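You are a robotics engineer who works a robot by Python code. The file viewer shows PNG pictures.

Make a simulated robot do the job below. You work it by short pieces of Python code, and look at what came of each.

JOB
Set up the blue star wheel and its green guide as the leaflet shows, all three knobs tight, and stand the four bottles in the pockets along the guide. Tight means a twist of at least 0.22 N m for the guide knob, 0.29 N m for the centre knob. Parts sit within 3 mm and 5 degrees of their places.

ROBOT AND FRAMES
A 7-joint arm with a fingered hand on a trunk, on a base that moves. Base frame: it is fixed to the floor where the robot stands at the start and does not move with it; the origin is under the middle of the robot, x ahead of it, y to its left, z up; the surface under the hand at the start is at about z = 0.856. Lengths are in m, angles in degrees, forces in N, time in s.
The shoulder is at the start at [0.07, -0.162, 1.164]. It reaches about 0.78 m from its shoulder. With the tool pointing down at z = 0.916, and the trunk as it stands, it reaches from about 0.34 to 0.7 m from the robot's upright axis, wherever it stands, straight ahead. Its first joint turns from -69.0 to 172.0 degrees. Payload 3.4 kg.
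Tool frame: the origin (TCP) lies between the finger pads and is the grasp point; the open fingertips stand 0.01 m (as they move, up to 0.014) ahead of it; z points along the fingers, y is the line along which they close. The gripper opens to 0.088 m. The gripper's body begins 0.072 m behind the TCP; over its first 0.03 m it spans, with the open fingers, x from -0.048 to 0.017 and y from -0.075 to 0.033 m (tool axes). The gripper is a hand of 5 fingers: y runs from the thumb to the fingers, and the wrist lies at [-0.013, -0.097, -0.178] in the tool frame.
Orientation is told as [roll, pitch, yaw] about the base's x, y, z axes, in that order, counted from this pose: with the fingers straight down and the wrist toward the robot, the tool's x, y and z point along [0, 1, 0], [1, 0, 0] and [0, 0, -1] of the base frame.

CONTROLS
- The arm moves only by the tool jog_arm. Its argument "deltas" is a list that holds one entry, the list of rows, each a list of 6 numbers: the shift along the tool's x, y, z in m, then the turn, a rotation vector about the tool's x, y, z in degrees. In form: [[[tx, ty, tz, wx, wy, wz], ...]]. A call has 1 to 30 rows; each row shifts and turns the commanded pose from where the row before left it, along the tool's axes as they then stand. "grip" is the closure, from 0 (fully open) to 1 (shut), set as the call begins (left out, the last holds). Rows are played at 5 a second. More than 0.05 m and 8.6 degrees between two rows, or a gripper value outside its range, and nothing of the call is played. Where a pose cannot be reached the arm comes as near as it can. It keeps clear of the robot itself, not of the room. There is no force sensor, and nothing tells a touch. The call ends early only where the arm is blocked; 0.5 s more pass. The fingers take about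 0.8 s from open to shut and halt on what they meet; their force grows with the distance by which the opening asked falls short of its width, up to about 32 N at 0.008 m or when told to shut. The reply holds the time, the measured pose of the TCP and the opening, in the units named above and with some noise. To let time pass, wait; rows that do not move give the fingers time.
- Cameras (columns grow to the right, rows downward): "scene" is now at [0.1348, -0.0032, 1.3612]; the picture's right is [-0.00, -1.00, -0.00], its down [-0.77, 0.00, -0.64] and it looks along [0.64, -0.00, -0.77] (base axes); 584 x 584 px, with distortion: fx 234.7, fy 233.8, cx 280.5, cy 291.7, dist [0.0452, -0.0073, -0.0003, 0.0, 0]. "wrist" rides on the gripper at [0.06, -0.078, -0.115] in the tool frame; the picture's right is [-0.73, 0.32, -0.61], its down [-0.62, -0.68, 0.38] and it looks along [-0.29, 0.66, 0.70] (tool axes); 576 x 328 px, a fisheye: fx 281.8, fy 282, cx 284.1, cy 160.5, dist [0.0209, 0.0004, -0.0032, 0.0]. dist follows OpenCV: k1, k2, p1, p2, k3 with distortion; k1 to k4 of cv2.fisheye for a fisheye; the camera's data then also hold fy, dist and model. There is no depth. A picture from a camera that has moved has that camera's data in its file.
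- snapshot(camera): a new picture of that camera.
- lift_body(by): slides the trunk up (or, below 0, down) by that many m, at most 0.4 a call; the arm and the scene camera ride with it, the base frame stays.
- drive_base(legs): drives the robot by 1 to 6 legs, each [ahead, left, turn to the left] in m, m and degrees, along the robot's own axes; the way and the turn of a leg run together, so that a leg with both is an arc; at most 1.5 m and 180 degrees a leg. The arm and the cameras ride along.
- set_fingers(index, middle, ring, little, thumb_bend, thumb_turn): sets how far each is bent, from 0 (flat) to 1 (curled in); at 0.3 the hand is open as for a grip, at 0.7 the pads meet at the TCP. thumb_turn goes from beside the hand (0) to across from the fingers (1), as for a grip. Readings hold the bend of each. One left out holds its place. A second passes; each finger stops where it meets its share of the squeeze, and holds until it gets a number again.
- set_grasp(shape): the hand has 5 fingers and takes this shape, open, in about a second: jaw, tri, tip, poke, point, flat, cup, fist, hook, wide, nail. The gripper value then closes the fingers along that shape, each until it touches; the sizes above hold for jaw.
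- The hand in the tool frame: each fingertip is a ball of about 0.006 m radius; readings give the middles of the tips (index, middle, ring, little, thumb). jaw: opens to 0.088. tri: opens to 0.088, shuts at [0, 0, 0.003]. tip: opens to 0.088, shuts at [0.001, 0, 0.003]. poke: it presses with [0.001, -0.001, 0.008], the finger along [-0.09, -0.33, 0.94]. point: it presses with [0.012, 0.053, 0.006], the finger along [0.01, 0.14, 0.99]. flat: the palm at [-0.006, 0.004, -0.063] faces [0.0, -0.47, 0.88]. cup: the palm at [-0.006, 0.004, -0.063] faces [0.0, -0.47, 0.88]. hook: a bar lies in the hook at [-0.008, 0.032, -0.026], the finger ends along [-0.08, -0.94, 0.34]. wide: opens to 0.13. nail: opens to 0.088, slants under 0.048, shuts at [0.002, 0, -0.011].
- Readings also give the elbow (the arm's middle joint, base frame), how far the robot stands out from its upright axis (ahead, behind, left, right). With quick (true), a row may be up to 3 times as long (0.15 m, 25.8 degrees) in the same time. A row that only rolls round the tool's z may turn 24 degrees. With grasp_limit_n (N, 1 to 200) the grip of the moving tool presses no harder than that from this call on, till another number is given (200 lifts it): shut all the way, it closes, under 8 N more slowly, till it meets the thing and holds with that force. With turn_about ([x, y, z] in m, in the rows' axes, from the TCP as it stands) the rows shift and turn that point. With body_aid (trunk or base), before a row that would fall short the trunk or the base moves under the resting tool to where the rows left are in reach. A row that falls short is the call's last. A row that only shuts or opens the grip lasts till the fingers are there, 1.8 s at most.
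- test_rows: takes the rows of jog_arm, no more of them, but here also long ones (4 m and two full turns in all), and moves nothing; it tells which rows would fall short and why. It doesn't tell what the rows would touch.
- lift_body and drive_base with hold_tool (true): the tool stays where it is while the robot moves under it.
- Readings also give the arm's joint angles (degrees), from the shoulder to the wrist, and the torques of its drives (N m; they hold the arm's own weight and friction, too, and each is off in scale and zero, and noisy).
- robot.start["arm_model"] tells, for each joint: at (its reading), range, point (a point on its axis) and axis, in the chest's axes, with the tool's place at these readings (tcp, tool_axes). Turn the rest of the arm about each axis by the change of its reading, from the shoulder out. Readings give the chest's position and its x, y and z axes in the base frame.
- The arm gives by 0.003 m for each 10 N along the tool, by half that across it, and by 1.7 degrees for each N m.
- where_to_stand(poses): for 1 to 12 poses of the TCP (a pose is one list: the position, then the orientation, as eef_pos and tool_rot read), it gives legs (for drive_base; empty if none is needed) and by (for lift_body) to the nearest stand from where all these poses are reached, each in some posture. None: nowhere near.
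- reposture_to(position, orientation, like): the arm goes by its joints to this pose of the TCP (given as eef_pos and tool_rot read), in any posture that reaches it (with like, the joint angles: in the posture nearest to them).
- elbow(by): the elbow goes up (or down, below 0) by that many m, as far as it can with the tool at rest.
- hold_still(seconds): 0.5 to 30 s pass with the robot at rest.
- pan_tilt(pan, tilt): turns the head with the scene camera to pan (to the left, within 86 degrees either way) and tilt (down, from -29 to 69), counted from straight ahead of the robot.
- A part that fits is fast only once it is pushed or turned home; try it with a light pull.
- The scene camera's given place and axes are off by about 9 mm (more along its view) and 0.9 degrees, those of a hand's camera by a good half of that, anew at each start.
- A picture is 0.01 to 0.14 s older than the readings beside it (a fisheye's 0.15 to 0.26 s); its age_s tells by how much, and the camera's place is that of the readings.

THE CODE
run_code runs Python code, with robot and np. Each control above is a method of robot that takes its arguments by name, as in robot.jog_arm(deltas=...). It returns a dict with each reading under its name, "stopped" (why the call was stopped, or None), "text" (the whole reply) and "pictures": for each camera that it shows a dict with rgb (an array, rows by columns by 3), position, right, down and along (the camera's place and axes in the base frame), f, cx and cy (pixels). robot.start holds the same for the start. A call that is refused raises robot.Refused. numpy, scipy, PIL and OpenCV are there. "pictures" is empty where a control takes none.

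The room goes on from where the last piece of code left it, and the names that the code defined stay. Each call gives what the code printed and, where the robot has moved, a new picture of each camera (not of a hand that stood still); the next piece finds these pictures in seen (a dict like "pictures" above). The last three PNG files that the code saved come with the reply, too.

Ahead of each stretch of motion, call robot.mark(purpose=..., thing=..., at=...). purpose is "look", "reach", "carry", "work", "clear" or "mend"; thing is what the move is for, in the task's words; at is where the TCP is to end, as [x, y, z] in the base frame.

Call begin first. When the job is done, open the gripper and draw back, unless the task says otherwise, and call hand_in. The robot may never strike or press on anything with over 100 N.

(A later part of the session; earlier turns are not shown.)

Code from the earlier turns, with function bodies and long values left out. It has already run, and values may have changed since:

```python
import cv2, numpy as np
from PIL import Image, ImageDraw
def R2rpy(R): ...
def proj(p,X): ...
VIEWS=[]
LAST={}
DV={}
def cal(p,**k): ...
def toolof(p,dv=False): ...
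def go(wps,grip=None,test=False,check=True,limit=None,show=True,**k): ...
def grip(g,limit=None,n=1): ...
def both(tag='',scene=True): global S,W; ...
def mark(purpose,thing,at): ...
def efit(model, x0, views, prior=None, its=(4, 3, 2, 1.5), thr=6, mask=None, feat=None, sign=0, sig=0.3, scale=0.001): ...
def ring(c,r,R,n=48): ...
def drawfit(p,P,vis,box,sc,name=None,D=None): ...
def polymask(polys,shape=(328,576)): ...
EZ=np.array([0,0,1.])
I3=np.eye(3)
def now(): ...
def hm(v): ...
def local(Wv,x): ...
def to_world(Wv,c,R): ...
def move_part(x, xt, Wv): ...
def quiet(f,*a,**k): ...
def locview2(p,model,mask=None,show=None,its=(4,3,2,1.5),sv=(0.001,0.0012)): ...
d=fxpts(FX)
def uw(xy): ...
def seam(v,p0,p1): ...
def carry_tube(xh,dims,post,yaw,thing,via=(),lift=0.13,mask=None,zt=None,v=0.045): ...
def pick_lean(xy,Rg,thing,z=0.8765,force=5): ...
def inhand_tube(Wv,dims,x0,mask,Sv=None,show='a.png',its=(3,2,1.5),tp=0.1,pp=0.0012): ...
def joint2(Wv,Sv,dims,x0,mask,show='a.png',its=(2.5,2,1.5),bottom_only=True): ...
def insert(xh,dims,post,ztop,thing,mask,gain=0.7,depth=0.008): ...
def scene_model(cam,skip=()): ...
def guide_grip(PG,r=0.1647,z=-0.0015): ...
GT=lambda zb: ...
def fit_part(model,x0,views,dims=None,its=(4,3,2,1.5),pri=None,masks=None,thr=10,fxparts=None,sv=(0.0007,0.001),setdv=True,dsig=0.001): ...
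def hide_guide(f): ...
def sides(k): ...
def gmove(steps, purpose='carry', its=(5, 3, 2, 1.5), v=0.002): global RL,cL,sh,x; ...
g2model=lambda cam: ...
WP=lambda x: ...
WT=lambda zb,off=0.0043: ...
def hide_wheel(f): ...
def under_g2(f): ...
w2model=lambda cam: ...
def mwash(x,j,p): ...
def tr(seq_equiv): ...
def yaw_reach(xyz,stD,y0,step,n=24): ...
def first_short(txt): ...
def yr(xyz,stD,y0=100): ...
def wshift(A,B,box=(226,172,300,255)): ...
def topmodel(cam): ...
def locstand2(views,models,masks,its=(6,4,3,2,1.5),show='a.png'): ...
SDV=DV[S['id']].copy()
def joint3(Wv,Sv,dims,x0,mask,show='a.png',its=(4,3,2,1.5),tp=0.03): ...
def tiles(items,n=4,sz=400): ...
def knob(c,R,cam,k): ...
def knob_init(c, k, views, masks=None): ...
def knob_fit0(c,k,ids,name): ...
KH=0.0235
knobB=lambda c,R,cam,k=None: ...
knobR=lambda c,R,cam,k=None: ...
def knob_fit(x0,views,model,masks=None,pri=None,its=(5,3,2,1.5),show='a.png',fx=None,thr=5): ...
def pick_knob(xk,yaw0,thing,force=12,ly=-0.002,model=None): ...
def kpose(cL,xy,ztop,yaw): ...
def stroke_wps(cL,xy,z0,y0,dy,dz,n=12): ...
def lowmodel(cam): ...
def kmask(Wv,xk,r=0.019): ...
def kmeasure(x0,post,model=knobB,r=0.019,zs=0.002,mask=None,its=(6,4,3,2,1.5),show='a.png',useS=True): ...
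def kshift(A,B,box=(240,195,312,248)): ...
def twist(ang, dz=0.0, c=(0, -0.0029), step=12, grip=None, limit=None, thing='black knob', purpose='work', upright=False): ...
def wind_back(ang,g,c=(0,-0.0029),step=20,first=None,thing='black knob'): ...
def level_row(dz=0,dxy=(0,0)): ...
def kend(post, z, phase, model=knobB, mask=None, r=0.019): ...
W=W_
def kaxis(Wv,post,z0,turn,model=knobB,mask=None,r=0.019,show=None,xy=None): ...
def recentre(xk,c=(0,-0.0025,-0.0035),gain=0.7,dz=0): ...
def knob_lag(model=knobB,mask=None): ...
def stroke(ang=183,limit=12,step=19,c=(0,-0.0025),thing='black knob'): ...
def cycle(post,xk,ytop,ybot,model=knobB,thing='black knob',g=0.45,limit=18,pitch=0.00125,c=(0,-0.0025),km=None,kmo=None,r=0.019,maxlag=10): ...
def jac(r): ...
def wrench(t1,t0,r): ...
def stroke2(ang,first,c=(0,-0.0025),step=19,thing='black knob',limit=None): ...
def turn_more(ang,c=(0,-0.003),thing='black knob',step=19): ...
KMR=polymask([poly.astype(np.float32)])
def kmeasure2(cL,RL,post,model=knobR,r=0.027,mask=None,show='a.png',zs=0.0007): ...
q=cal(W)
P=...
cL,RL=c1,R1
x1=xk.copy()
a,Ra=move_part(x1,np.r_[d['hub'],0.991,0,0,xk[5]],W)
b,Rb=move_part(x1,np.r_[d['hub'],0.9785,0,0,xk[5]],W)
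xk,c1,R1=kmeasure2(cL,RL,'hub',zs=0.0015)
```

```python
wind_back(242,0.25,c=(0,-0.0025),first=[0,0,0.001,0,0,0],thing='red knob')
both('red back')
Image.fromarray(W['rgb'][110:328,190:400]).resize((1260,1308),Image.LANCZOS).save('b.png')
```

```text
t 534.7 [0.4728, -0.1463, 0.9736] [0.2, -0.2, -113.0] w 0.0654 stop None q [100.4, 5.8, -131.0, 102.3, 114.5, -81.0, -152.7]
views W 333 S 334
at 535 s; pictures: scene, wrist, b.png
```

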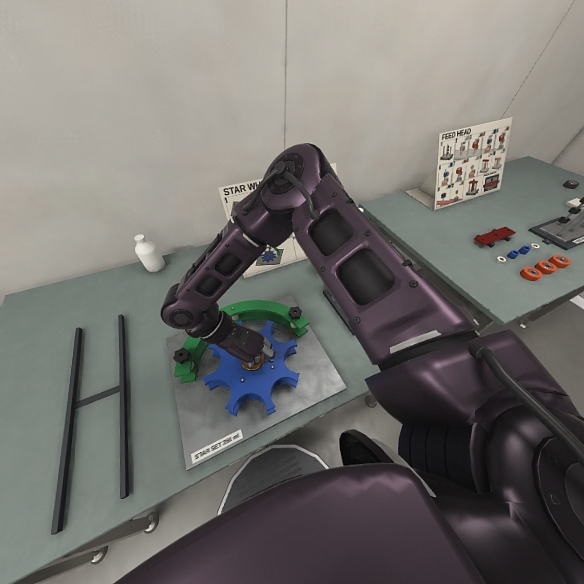

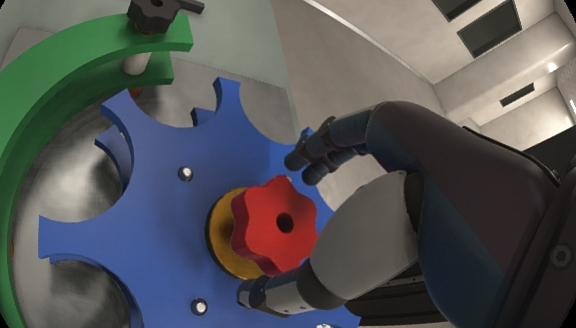

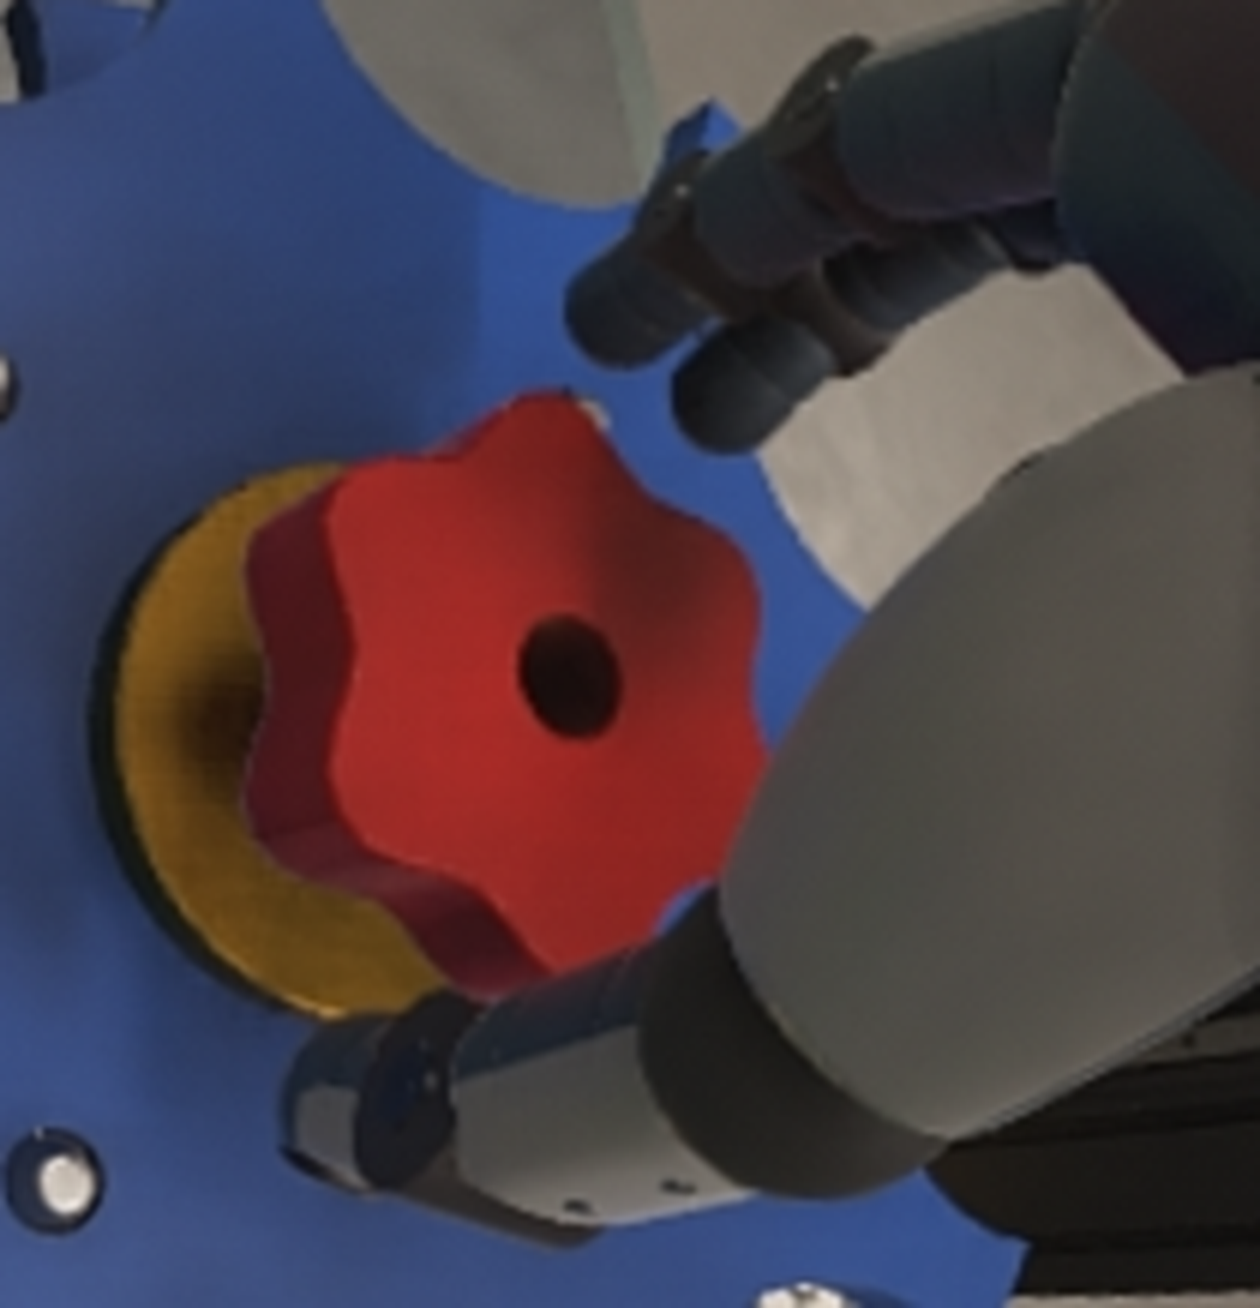

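```python
poly=np.array([(260,1080),(310,1000),(420,975),(500,975),(630,925),(700,870),(750,740),(850,590),(980,450),(1100,385),(1260,345),(2300,345),(2300,1308),(260,1308)])/6+[190,110]
KMRO=polymask([poly.astype(np.float32)])
xk=kaxis(W,'hub',0.978,np.radians(38),knobR,KMRO,0.027,show='a.png')
```

```text
333 top z 0.9789 +-0.18 turn 35.2 n 197 med 0.16 in hand [ 0.0008 -0.0025 -0.0037] tool yaw -113.2 dv [-1.3 -3.8  1.4]
at 535 s; pictures: a.png
```

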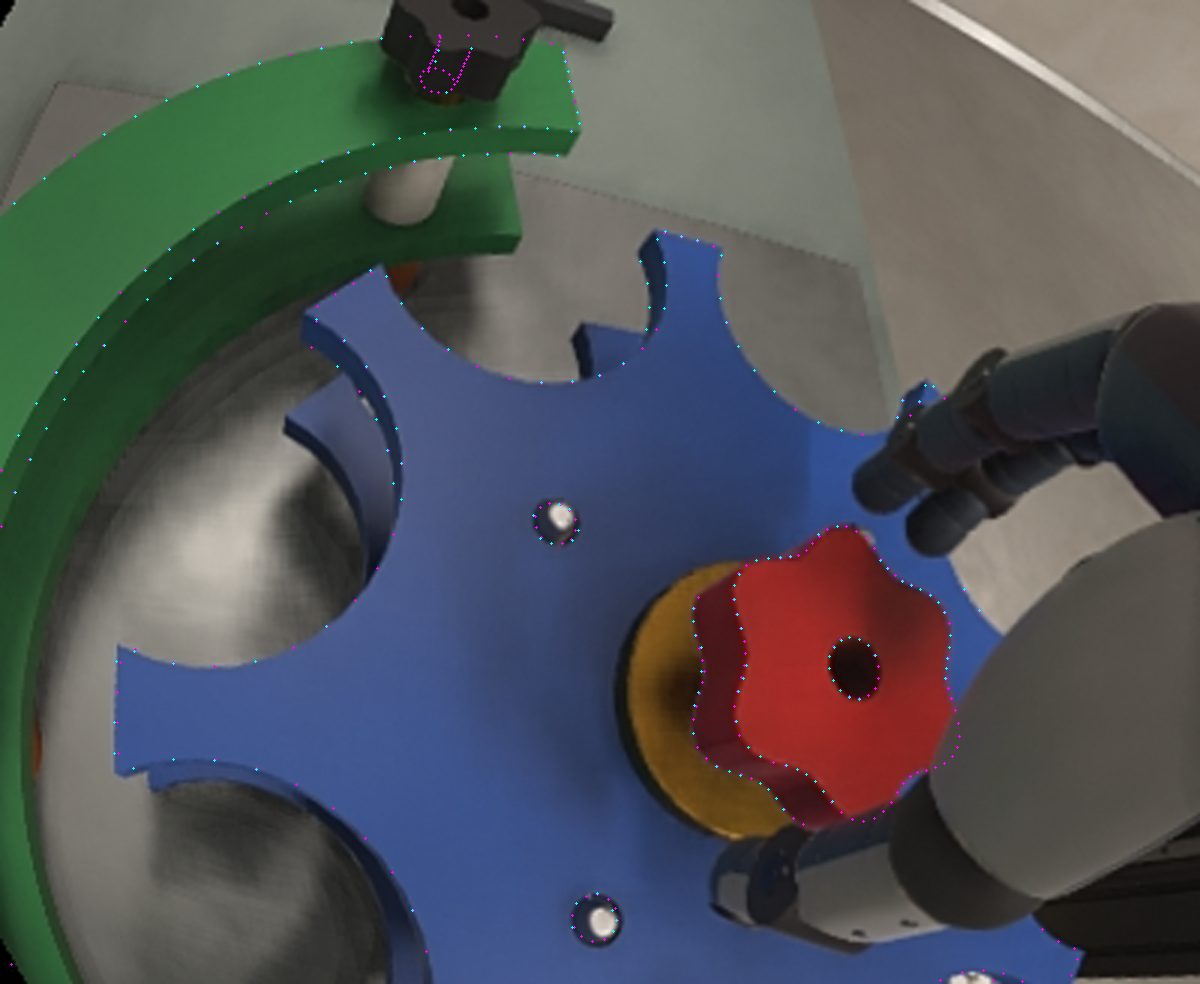

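```python
for i in range(2):
    xn,xe=cycle('hub',xk,300,-8,model=knobR,thing='red knob',g=0.25,limit=18,pitch=0.0015,c=(0,-0.0025),km=KMR,kmo=KMRO,r=0.027,maxlag=7)
    if xn is None: print('seated?'); break
    xk=xn; print(LAST['eef_pos'],LAST['tool_rot'],LAST['joint angles'],LAST['stopped'])
```

```text
stroke t 540.6 [0.4743, -0.1456, 0.9742] [-0.1, 0.2, -7.4] w 0.0351 stop None tq [10.36, -0.34, 2.11, 0.35, -0.91, -0.16, 0.29] tips [[0.0067, 0.0249, 0.0041], [-0.0071, 0.0249, 0.004], [0.0011, -0.0265, 0.0025]]
  turned 255 lag -1.6 -> -0.9
336 top z 0.9775 +-0.21 turn 21.4 n 231 med 0.17 in hand [ 0.0007 -0.0026 -0.0042] tool yaw -69.0 dv [-0.8 -3.6  0.7]
[0.4733, -0.1462, 0.9741] [-0.2, 0.0, -68.5] [106.4, -1.8, -136.7, 116.5, 93.6, -77.3, -170.4] None
  stroke t 551.4 [0.4748, -0.1438, 0.9724] [0.1, -0.2, -7.8] w 0.0334 stop None tq [10.05, -0.47, 2.29, 0.57, -0.67, -0.4, 0.22] tips [[0.0076, 0.0215, 0.0039], [-0.0069, 0.0231, 0.0026], [-0.0004, -0.0296, 0.0027]]
  turned 299 lag 0.3 -> 5.0
338 top z 0.9759 +-0.19 turn 24.9 n 231 med 0.14 in hand [ 0.0007 -0.0028 -0.0035] tool yaw -62.6 dv [-0.9 -2.   1.5]
[0.4745, -0.1471, 0.971] [-0.1, 0.0, -62.6] [105.3, -1.1, -136.1, 118.6, 88.7, -79.0, -172.0] None
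at 557 s; pictures: scene, wrist, b.png
```

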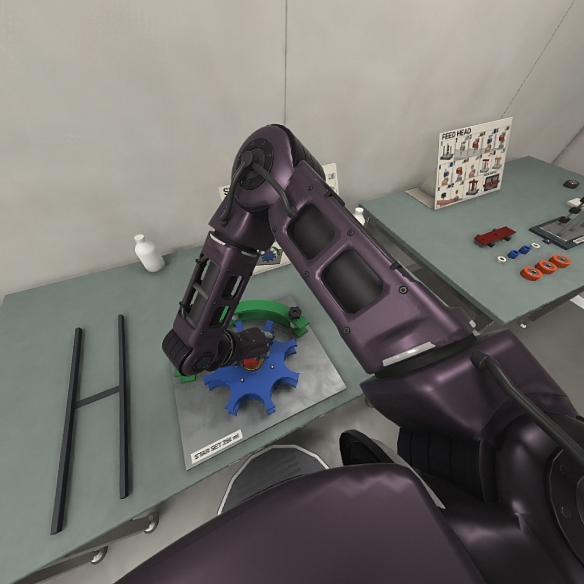

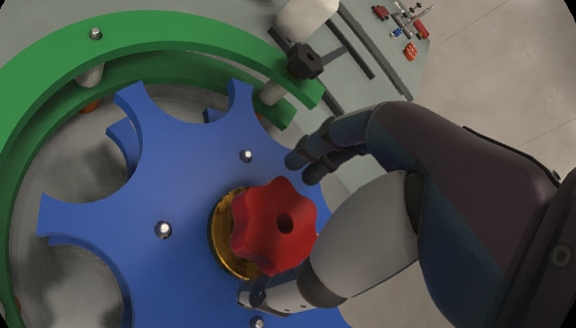

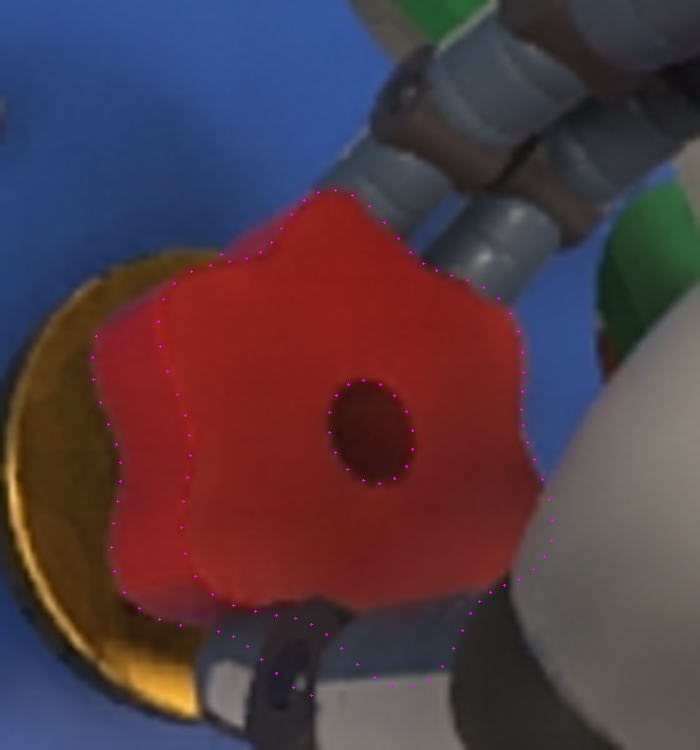

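```python
for i in range(2):
    xn,xe=cycle('hub',xk,300,-8,model=knobR,thing='red knob',g=0.25,limit=18,pitch=0.0018,c=(0,-0.0025),km=KMR,kmo=KMRO,r=0.027,maxlag=9)
    if xn is None: print('seated?'); break
    xk=xn; print(LAST['eef_pos'],LAST['tool_rot'],LAST['joint angles'],LAST['stopped'])
    if xk[2]<0.9735: break
```

```text
stroke t 562.9 [0.4742, -0.1453, 0.9718] [0.4, 0.0, -7.9] w 0.0355 stop None tq [10.26, -0.44, 2.04, 0.69, -0.72, -0.27, 0.26] tips [[0.0066, 0.0244, 0.0032], [-0.0079, 0.0231, 0.0029], [0.0001, -0.0281, 0.0016]]
  turned 305 lag -2.4 -> 0.1
340 top z 0.9751 +-0.21 turn 23.0 n 232 med 0.17 in hand [ 0.0013 -0.0036 -0.0051] tool yaw -67.9 dv [-0.7 -5.   0.7]
[0.4736, -0.1459, 0.9706] [-0.2, -0.2, -68.0] [105.7, -1.9, -136.8, 116.4, 92.8, -77.6, -170.4] None
  stroke t 574.3 [0.4753, -0.1442, 0.968] [0.3, 0.2, -8.1] w 0.0341 stop None tq [10.71, -0.98, 2.67, 0.83, -1.05, -0.04, 0.26] tips [[0.0068, 0.023, 0.0027], [-0.0072, 0.0225, 0.003], [0.0005, -0.0289, 0.0024]]
  turned 300 lag 0.9 -> 2.9
342 top z 0.9735 +-0.20 turn 23.3 n 217 med 0.16 in hand [ 0.0002 -0.0033 -0.0045] tool yaw -66.0 dv [ 0.7 -3.3  0.7]
[0.4746, -0.1473, 0.9694] [-0.1, -0.1, -65.2] [105.0, -1.3, -136.4, 117.3, 90.1, -78.4, -171.1] None
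at 579 s; pictures: scene, wrist, b.png
```

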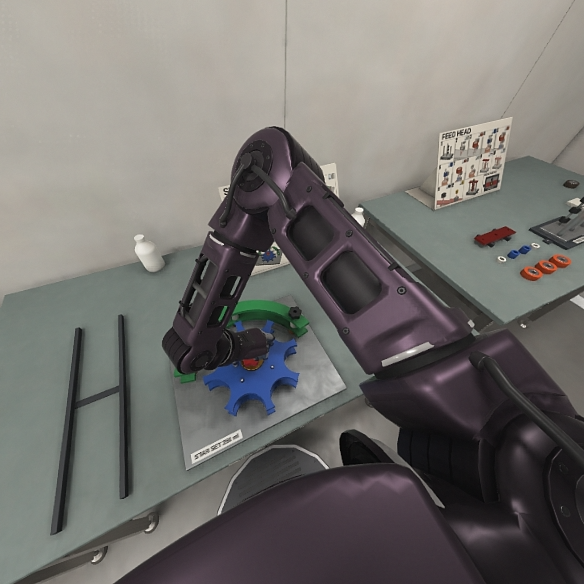

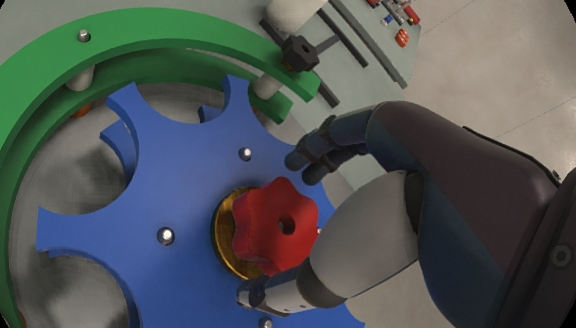

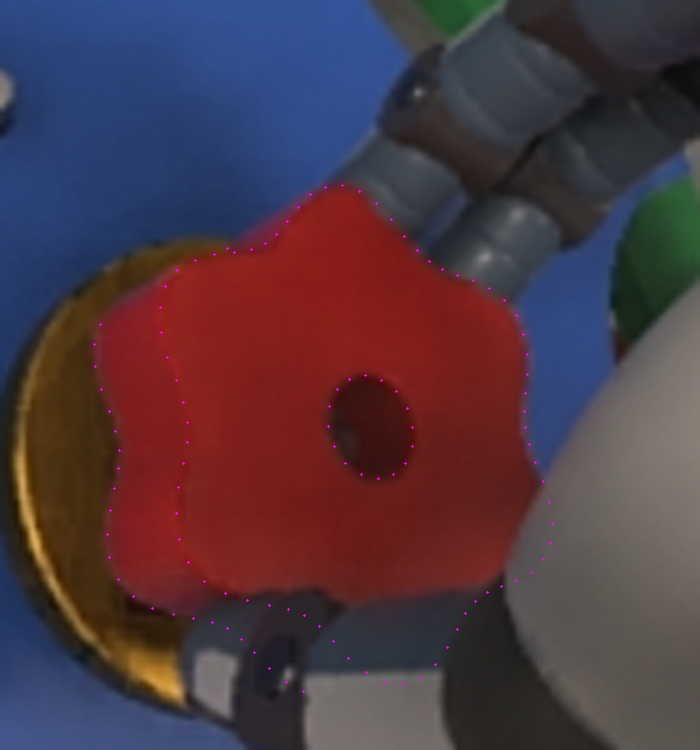

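```python
mark('work','red knob',now()[0]); quiet(grip,1.0,20)
print('tq',LAST['joint torques'])
for ang in (110,64,64,64):
    r=turn_more(ang,c=(0,-0.0025),thing='red knob'); quiet(both,'turned',False); xe,lag,yaw=knob_lag(knobR,KMR); print('lag %.1f yaw %.1f'%(lag,yaw))
    if abs(lag)>7 or r['joint torques'][6]>0.42: break
```

```text
tq [10.26, 0.35, 1.49, -0.02, 0.06, -0.66, 0.13]
  turn t 582.8 [0.4704, -0.1457, 0.9688] [0.6, -0.2, -174.8] w 0.0327 stop None tq [12.14, -1.41, 3.74, 0.25, 1.55, 1.31, 0.44] tips [[0.0094, 0.0222, 0.0038], [-0.0066, 0.0247, 0.0031], [-0.0041, -0.0284, 0.0017]]
lag 12.3 yaw -174.8
at 583 s; pictures: scene, wrist, b.png
```

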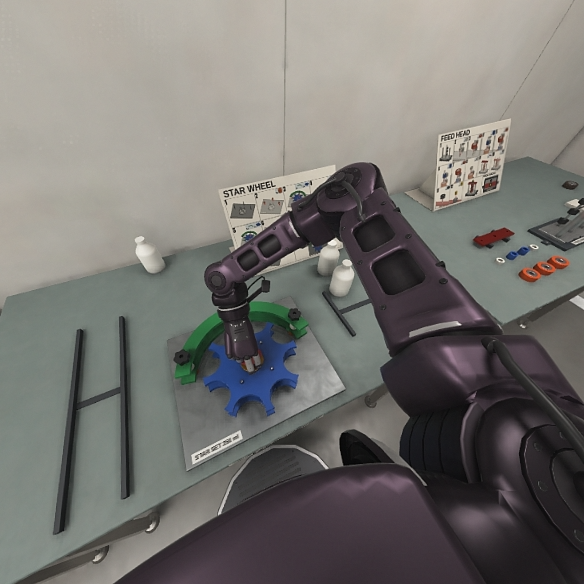

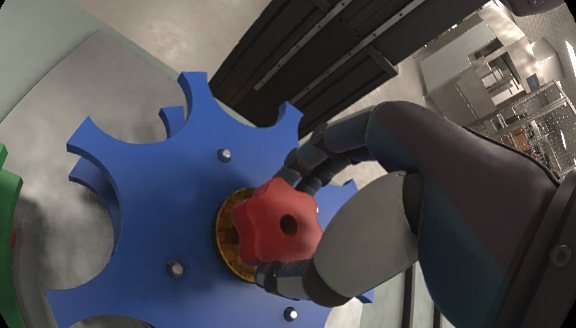

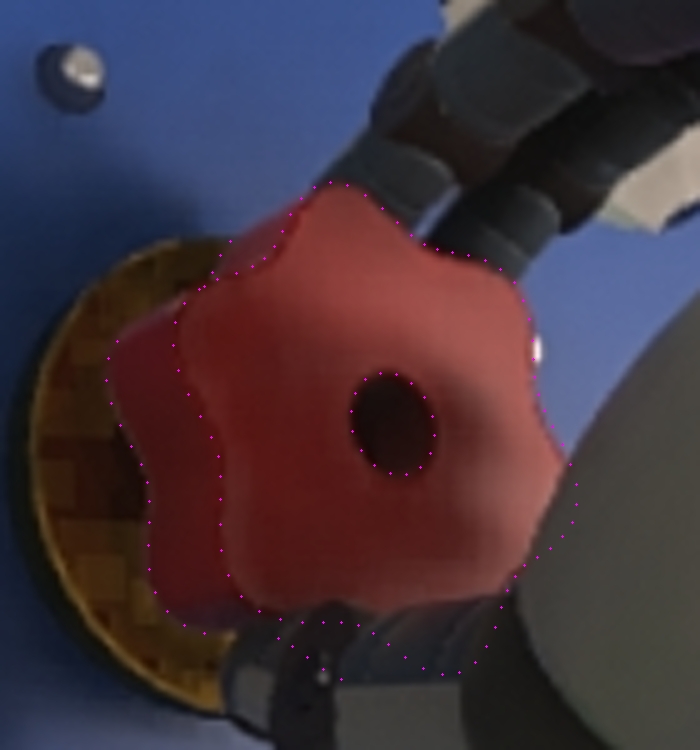

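```python
xe0=xe.copy()
r=turn_more(25,c=(0,-0.0025),thing='red knob'); quiet(both,'turned',False); xe,lag,yaw=knob_lag(knobR,KMR); print('lag %.1f yaw %.1f'%(lag,yaw),'knob moved',np.degrees(xe[3]-xe0[3])%60-60)
```

```text
turn t 583.9 [0.4709, -0.1436, 0.9684] [0.5, 0.1, 161.0] w 0.0331 stop None tq [11.51, -0.02, 4.07, -0.6, 1.52, 1.36, 0.88] tips [[0.0066, 0.0218, 0.003], [-0.0066, 0.0247, 0.0031], [-0.0025, -0.0278, 0.0017]]
lag 14.3 yaw 161.1 knob moved -22.14792208704398
at 584 s; pictures: scene, wrist, b.png
```

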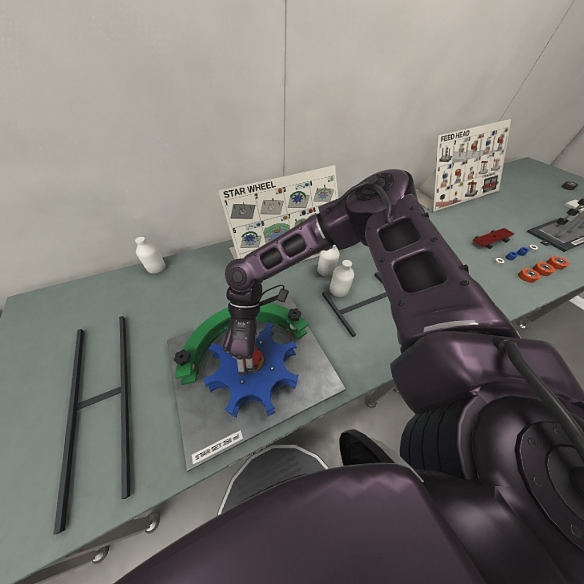

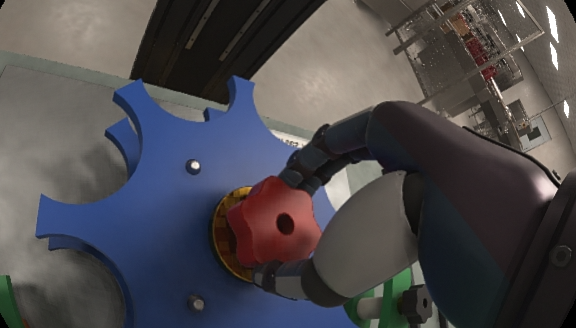

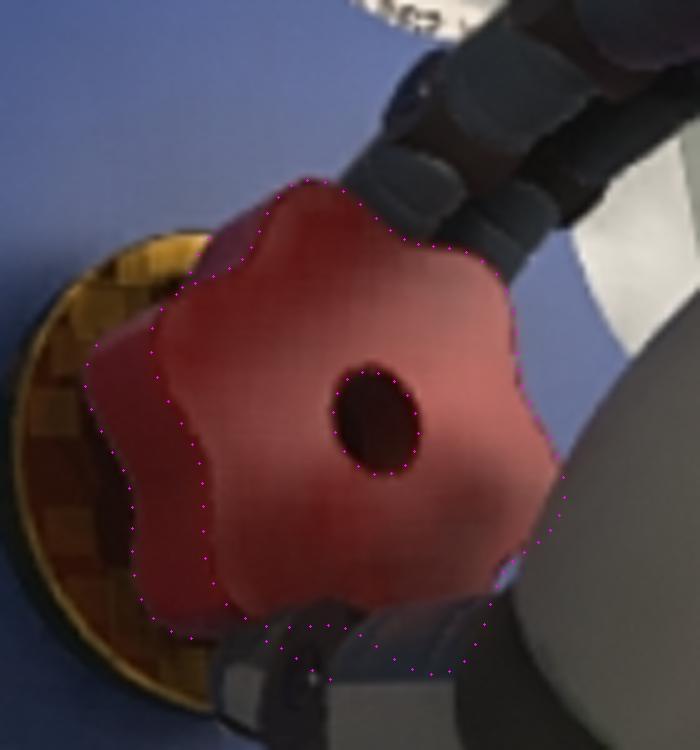

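```python
T1=np.array(LAST['joint torques']); y1=LAST['tool_rot']
mark('clear','red knob',now()[0]); grip(0.25); T0=np.array(LAST['joint torques']); print(T0,LAST['eef_pos'],y1,LAST['tool_rot'],LAST['joint angles'])
wrench(T1,T0,LAST)
both('red released')
xk=kaxis(W,'hub',0.9728,xe[3],knobR,KMRO,0.027,show='a.png'); print(np.degrees(xk[5]),np.degrees(xe[3]))
```

```text
grip 0.25 w 0.0656 tips [[0.0073, 0.0381, 0.0028], [-0.0068, 0.0389, 0.0032], [-0.0207, -0.0054, -0.049], [-0.0315, -0.0071, -0.0541], [0.0002, -0.0403, 0.0019]] bend [0.4, 0.4, 0.97, 0.98, 0.41, 0.99] None
[11.25  0.21  2.56  0.58  0.44 -0.06  0.05] [0.4707, -0.1421, 0.9692] [0.5, 0.1, 161.0] [0.3, 0.0, 159.6] [93.1, 29.8, -124.7, 101.6, 130.2, -55.9, -100.5]
dtau [ 0.26 -0.23  1.51 -1.18  1.08  1.42  0.83] F [0.2 4.6 0.6] M [-0.    0.09 -1.16] sd Mz 0.08
views W 345 S 346
345 top z 0.9730 +-0.19 turn 27.2 n 118 med 0.21 in hand [ 0.0016 -0.0036 -0.0039] tool yaw 159.9 dv [-0.6 -0.6  0.2]
207.18363502705617 205.38466120125813
at 585 s; pictures: scene, wrist, a.png
```

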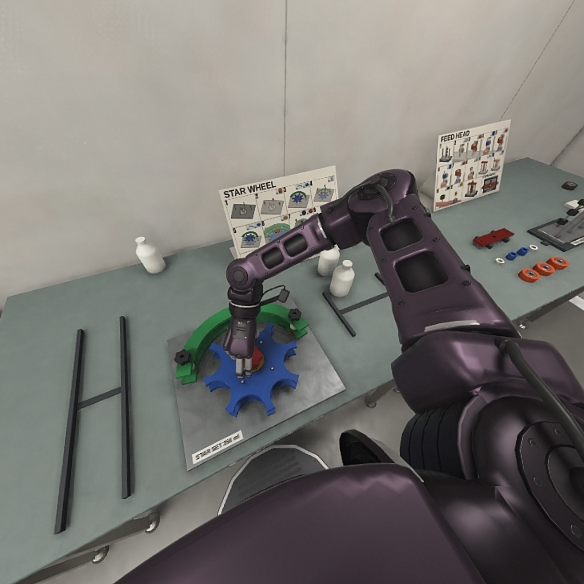

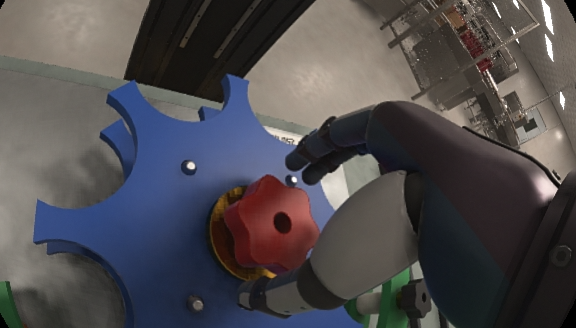

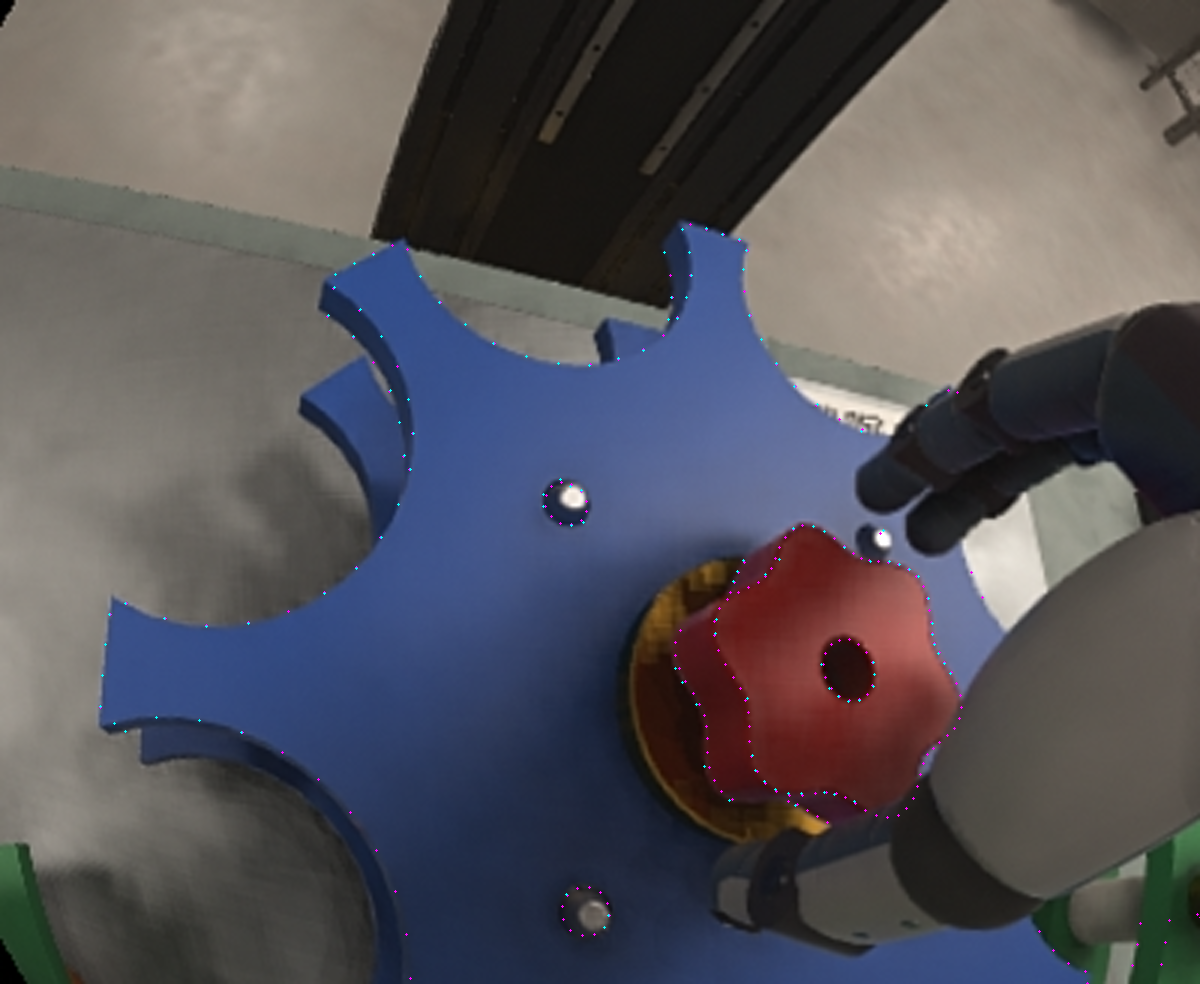

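```python
B0={'b1':(0.806,-0.454),'b2':(0.707,-0.468),'b3':(0.97,-0.61),'b4':(0.937,0.162)}
res={}
for b,xy in B0.items():
    L=[]
    for i,v in enumerate(VIEWS):
        if v['cam']!='wrist': continue
        try: q=cal(v)
        except Exception as e: continue
        P=np.array([[*xy,0.853],[*xy,0.99]]); dcam=(P-q['position'])@q['along']
        if dcam.min()<0.03: continue
        uv=proj(q,P)
        if (uv[:,0]>15).all() and (uv[:,0]<560).all() and (uv[:,1]>10).all() and (uv[:,1]<320).all():
            mid=uv.mean(0)
            if mid[0]>330 and mid[1]>100 : continue
            L.append((round(float(np.linalg.norm(P.mean(0)-q['position'])),3),i))
    L.sort(); res[b]=L; print(b,L[:25])
Image.fromarray(tiles([(303,np.r_[B0['b2'],0.92],70),(303,np.r_[B0['b1'],0.92],70),(325,np.r_[B0['b2'],0.92],80),(138,np.r_[B0['b3'],0.92],70),(139,np.r_[B0['b3'],0.92],70),(324,np.r_[B0['b3'],0.92],30),(324,np.r_[B0['b4'],0.92],30),(324,np.r_[B0['b2'],0.92],40)],4,450)).save('a.png')
```

```text
b1 [(0.451, 2), (0.452, 4), (0.612, 0)]
b2 [(0.351, 315), (0.353, 313), (0.354, 303), (0.354, 307), (0.354, 309), (0.354, 311), (0.411, 2), (0.412, 4), (0.551, 0)]
b3 [(0.435, 42), (0.436, 44), (0.44, 45), (0.525, 325), (0.579, 2), (0.581, 4)]
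b4 [(0.329, 99), (0.333, 93), (0.348, 164), (0.512, 145), (0.521, 143), (0.528, 141), (0.667, 318)]
at 585 s; pictures: a.png
```

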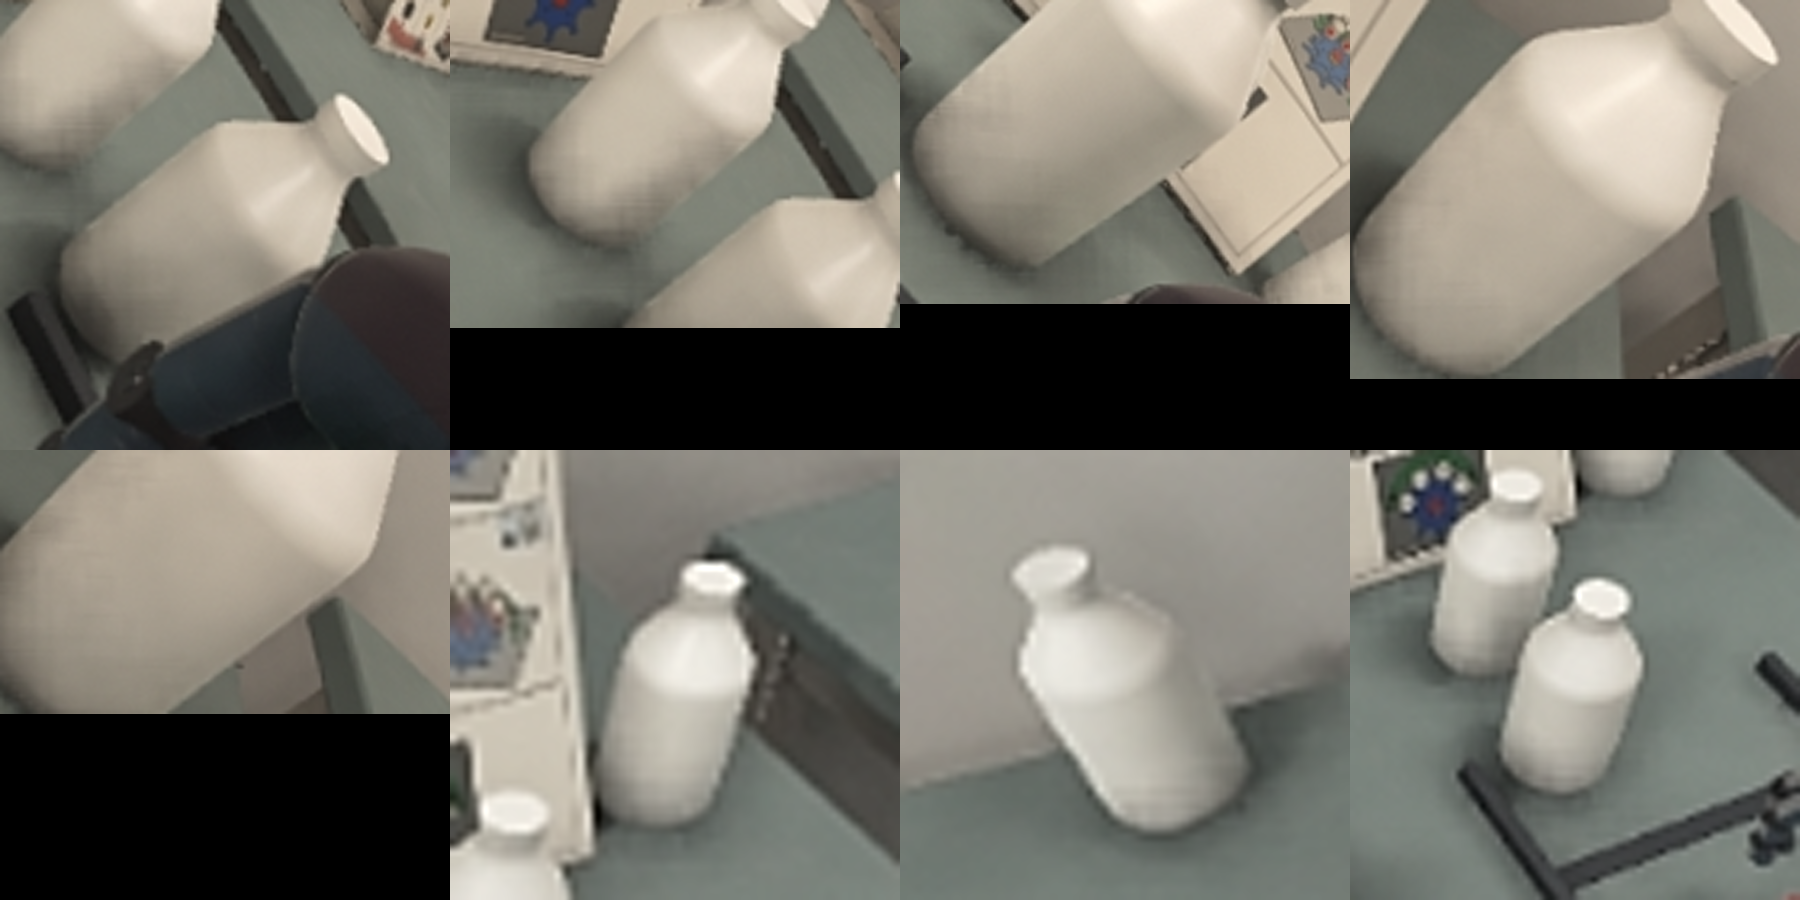

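```python
def bottle(c,R,cam,D):
    # c: middle of the base; D = rb,h1,rn,h2,rc,h3,H
    rb,h1,rn,h2,rc,h3,H=D; cl=R.T@(np.asarray(cam)-c); rho=np.hypot(cl[0],cl[1]); f0=np.arctan2(cl[1],cl[0]); P=[];T=[];V=[]
    def seg(ra,za,rb_,zb,n,m0=0.12):
        s=(rb_-ra)/(zb-za)
        for t in np.linspace(m0,1-m0,n):
            r=ra+(rb_-ra)*t; z=za+(zb-za)*t; cs=(r+s*(cl[2]-z))/rho; ok=abs(cs)<0.97; a=np.arccos(np.clip(cs,-1,1))
            for sg in (1,-1):
                f=f0+sg*a; P.append([r*np.cos(f),r*np.sin(f),z]); t_=np.array([s*np.cos(f),s*np.sin(f),1]); T.append(t_/np.linalg.norm(t_)); V.append(ok)
    seg(rb,0.004,rb,h1,14,0.08); seg(rb,h1,rn,h2,5,0.2); seg(rc,h3,rc,H,3,0.25)
    for f in np.linspace(0,2*np.pi,28,endpoint=False):
        P.append([rc*np.cos(f+f0),rc*np.sin(f+f0),H]); T.append([-np.sin(f+f0),np.cos(f+f0),0]); V.append(cl[2]>H or np.cos(f)>rc/rho)
    for f in np.linspace(-1.1,1.1,14):
        r=rb-0.001; P.append([r*np.cos(f+f0),r*np.sin(f+f0),0.0008]); T.append([-np.sin(f+f0),np.cos(f+f0),0]); V.append(True)
    P=np.array(P);T=np.array(T);V=np.array(V)
    dv=cl-P; dv/=np.linalg.norm(dv,axis=1)[:,None]; ss=np.arange(0.004,0.12,0.002); Q=P[:,None]+dv[:,None]*ss[None,:,None]
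    rr=np.interp(Q[...,2],[-1e-4,0,h1,h2,h3-1e-4,h3,H,H+1e-4],[0,rb,rb,rn,rn,rc,rc,0]); V&=~(np.hypot(Q[...,0],Q[...,1])<rr-0.0012).any(1)
    return P@R.T+c,T@R.T,V
BD=np.array([0.030,0.092,0.012,0.118,0.0135,0.124,0.133]); ZT=0.8532
def bfit(xy,vids,D=None,free=False,its=(9,6,4,3,2,1.5),show='a.png',masks=None,sv=0.001,z0=ZT,zs=0.0004,sz=440):
    D=BD if D is None else D; views=[VIEWS[i] for i in vids]; nd=7 if free else 0
    dm=np.array([DV.get(v['id'],np.zeros(6) if v['cam']=='wrist' else SDV) for v in views])
    def m(x,j,_):
        q=cal(views[j],dv=x[3+nd+6*j:9+nd+6*j]); return (*bottle(x[:3],I3,q['position'],x[3:10] if free else D),q)
    def prior(x): return np.r_[(x[2]-z0)/zs,((x[3+nd:].reshape(-1,6)-dm)/np.repeat((sv,0.0015),3)).ravel(),(x[3:10]-D)/0.003 if free else []]
    x,info=efit(m,np.r_[xy[:2],z0,D if free else [],dm.ravel()],views,prior=prior,its=its,thr=5,mask=masks if masks is not None else [hm(v) for v in views],sig=0.4)
    print('bottle',x[:3],x[3:3+nd],[int(d_[2].sum()) for d_ in info['D']],'med %.2f inl %.2f'%(info['med'],info['inl']),'sd',(info['sd'][:3+nd]*1000).round(2),'dv',((x[3+nd:].reshape(-1,6)-dm)[:,:3]*1000).round(1).tolist())
    if show:
        ims=[]
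        for j,v in enumerate(views):
            P,T,vis,q=m(x,j,None); uv=proj(q,P); c=((uv.max(0)+uv.min(0))/2).round(); h=int((uv.max(0)-uv.min(0)).max()/2+8)
            x0_,y0_=max(0,c[0]-h),max(0,c[1]-h); im=np.array(drawfit(q,P,vis,(x0_,y0_,x0_+2*h,y0_+2*h),sz/(2*h),None,D=info['D'][j]))[:sz,:sz]; o=np.zeros((sz,sz,3),np.uint8); o[:im.shape[0],:im.shape[1]]=im; ims.append(o)
        while len(ims)%4 and len(ims)>4: ims.append(ims[0]*0)
        Image.fromarray(np.vstack([np.hstack(ims[i:i+4]) for i in range(0,len(ims),4)])).save(show)
    return x[:3+nd]
x=bfit(B0['b2'],[303,313,323,325,324,296],free=True)
```

```text
bottle [ 0.7061 -0.4669  0.8567] [0.0328 0.086  0.0099 0.1166 0.0144 0.124  0.1296] [53, 57, 57, 30, 80, 78] med 0.08 inl 0.98 sd [0.96 0.64 0.99 0.11 0.46 2.22 2.93 0.09 3.   0.4 ] dv [[-0.3, -1.4, -1.1], [8.9, 0.1, -0.5], [0.4, -0.1, -0.5], [1.0, 0.5, 1.0], [-0.6, 0.2, 0.2], [-0.7, 0.1, 0.1]]
at 585 s; pictures: a.png
```

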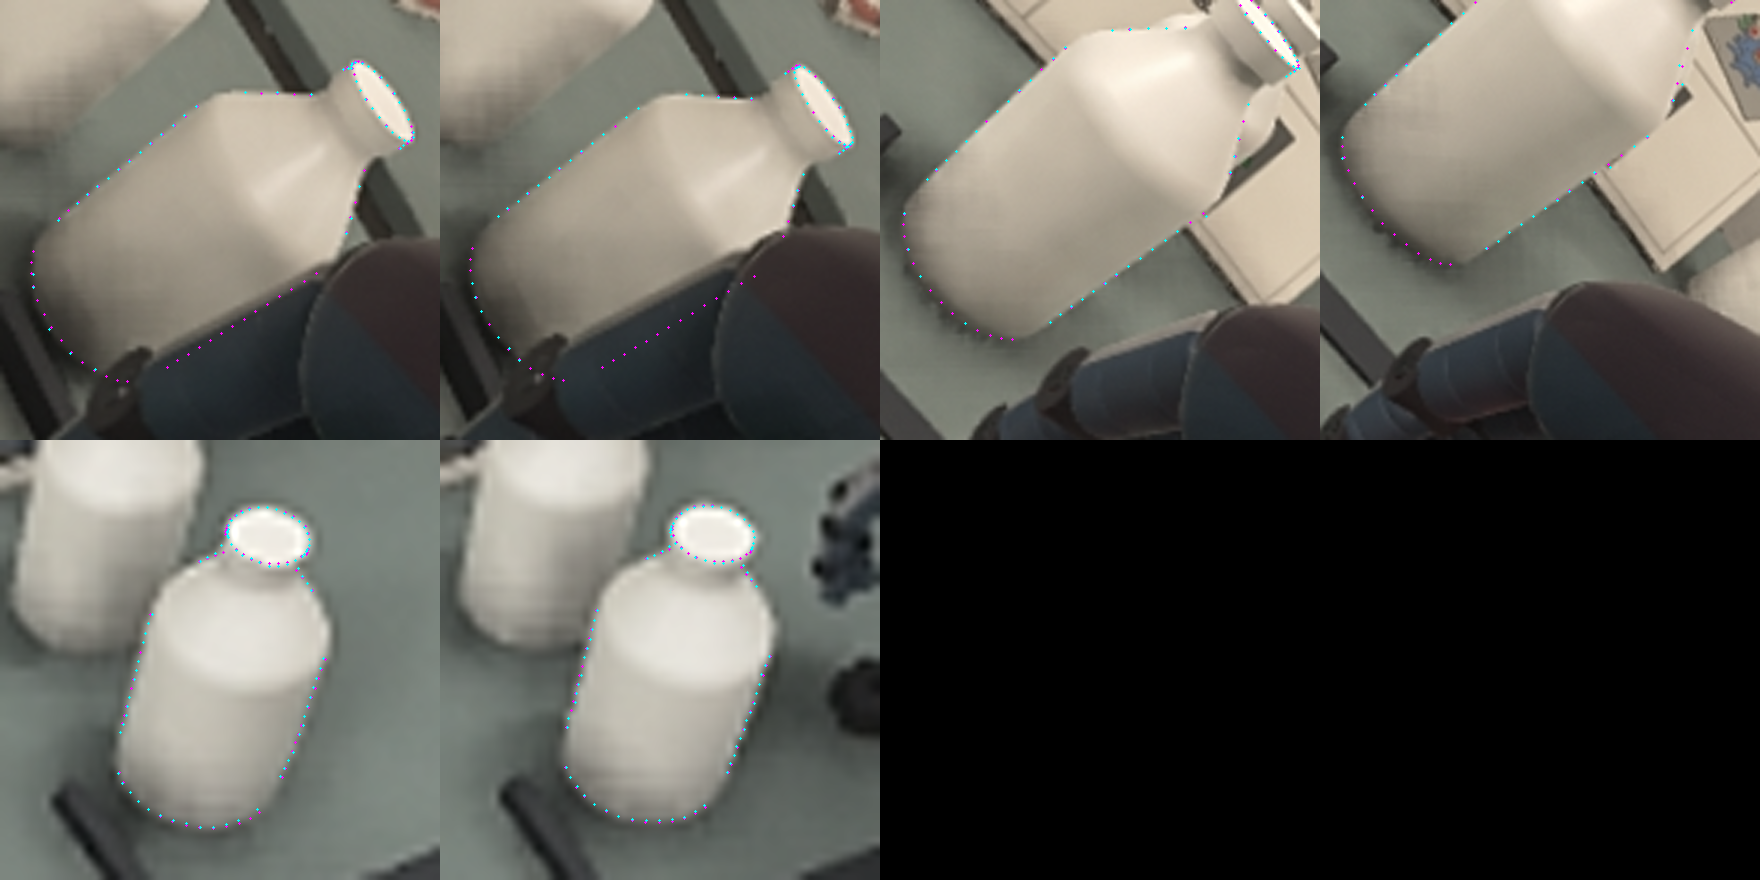

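```python
def bottle(c,R,cam,D):
    rb,h1,rn,h2,rc,hb,H=D; h3=H-0.010; cl=R.T@(np.asarray(cam)-c); rho=np.hypot(cl[0],cl[1]); f0=np.arctan2(cl[1],cl[0]); P=[];T=[];V=[]
    def seg(ra,za,rb_,zb,n,m0=0.12):
        s=(rb_-ra)/(zb-za)
        for t in np.linspace(m0,1-m0,n):
            r=ra+(rb_-ra)*t; z=za+(zb-za)*t; cs=(r+s*(cl[2]-z))/rho; ok=abs(cs)<0.97; a=np.arccos(np.clip(cs,-1,1))
            for sg in (1,-1):
                f=f0+sg*a; P.append([r*np.cos(f),r*np.sin(f),z]); t_=np.array([s*np.cos(f),s*np.sin(f),1]); T.append(t_/np.linalg.norm(t_)); V.append(ok)
    seg(rb,0.006,rb,h1,16,0.06); seg(rb,h1,rn,h2,5,0.2); seg(rc,h3,rc,H,3,0.25)
    for f in np.linspace(0,2*np.pi,28,endpoint=False):
        P.append([rc*np.cos(f+f0),rc*np.sin(f+f0),H]); T.append([-np.sin(f+f0),np.cos(f+f0),0]); V.append(cl[2]>H or np.cos(f)>rc/rho)
    for f in np.linspace(-1.1,1.1,14):
        r=rb; P.append([r*np.cos(f+f0),r*np.sin(f+f0),hb]); T.append([-np.sin(f+f0),np.cos(f+f0),0]); V.append(True)
    P=np.array(P);T=np.array(T);V=np.array(V)
    dv=cl-P; dv/=np.linalg.norm(dv,axis=1)[:,None]; ss=np.arange(0.004,0.12,0.002); Q=P[:,None]+dv[:,None]*ss[None,:,None]
    rr=np.interp(Q[...,2],[-1e-4,0,h1,h2,h3-1e-4,h3,H,H+1e-4],[0,rb,rb,rn,rn,rc,rc,0]); V&=~(np.hypot(Q[...,0],Q[...,1])<rr-0.0012).any(1)
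    return P@R.T+c,T@R.T,V
BD=np.array([0.0328,0.0895,0.0125,0.1167,0.0144,0.004,0.133])
x2=bfit([0.7061,-0.4669],[303,323,325,324,296,2,4],free=True,its=(4,3,2,1.5),zs=0.0001)
x3=bfit(B0['b3'],[138,140,42,44,324,325],free=True,show='b.png',zs=0.0001)
Image.fromarray(tiles([(138,np.r_[x3[:2],0.975],30),(303,np.r_[x2[:2],0.975],25),(323,np.r_[x2[:2],0.975],35),(297,np.r_[x3[:2],0.97],25)],4,450)).save('c.png')
```

```text
bottle [ 0.7061 -0.4675  0.8532] [0.0328 0.09   0.0122 0.1165 0.0143 0.0064 0.1332] [62, 54, 34, 81, 81, 75, 66] med 0.08 inl 0.98 sd [0.86 0.64 0.1  0.1  1.06 1.89 2.42 0.07 1.17 0.88] dv [[0.4, -3.8, -1.6], [0.7, -0.6, -0.5], [1.1, -0.0, 2.1], [-0.6, -0.1, 0.1], [-0.6, -0.2, 0.1], [-2.6, 1.5, -0.2], [-0.0, 0.8, 0.2]]
bottle [ 0.9563 -0.6069  0.8532] [0.0328 0.0889 0.0122 0.1165 0.0144 0.0048 0.1326] [61, 31, 49, 46, 77, 46] med 0.07 inl 0.99 sd [1.5  0.74 0.1  0.16 0.68 1.83 2.43 0.15 0.84 0.57] dv [[0.0, 1.0, -1.4], [-0.1, 0.7, 0.1], [-0.0, -0.4, 0.2], [0.5, -0.4, 0.1], [-1.1, -0.2, 0.0], [0.4, -0.4, 0.3]]
at 585 s; pictures: a.png, b.png, c.png
```

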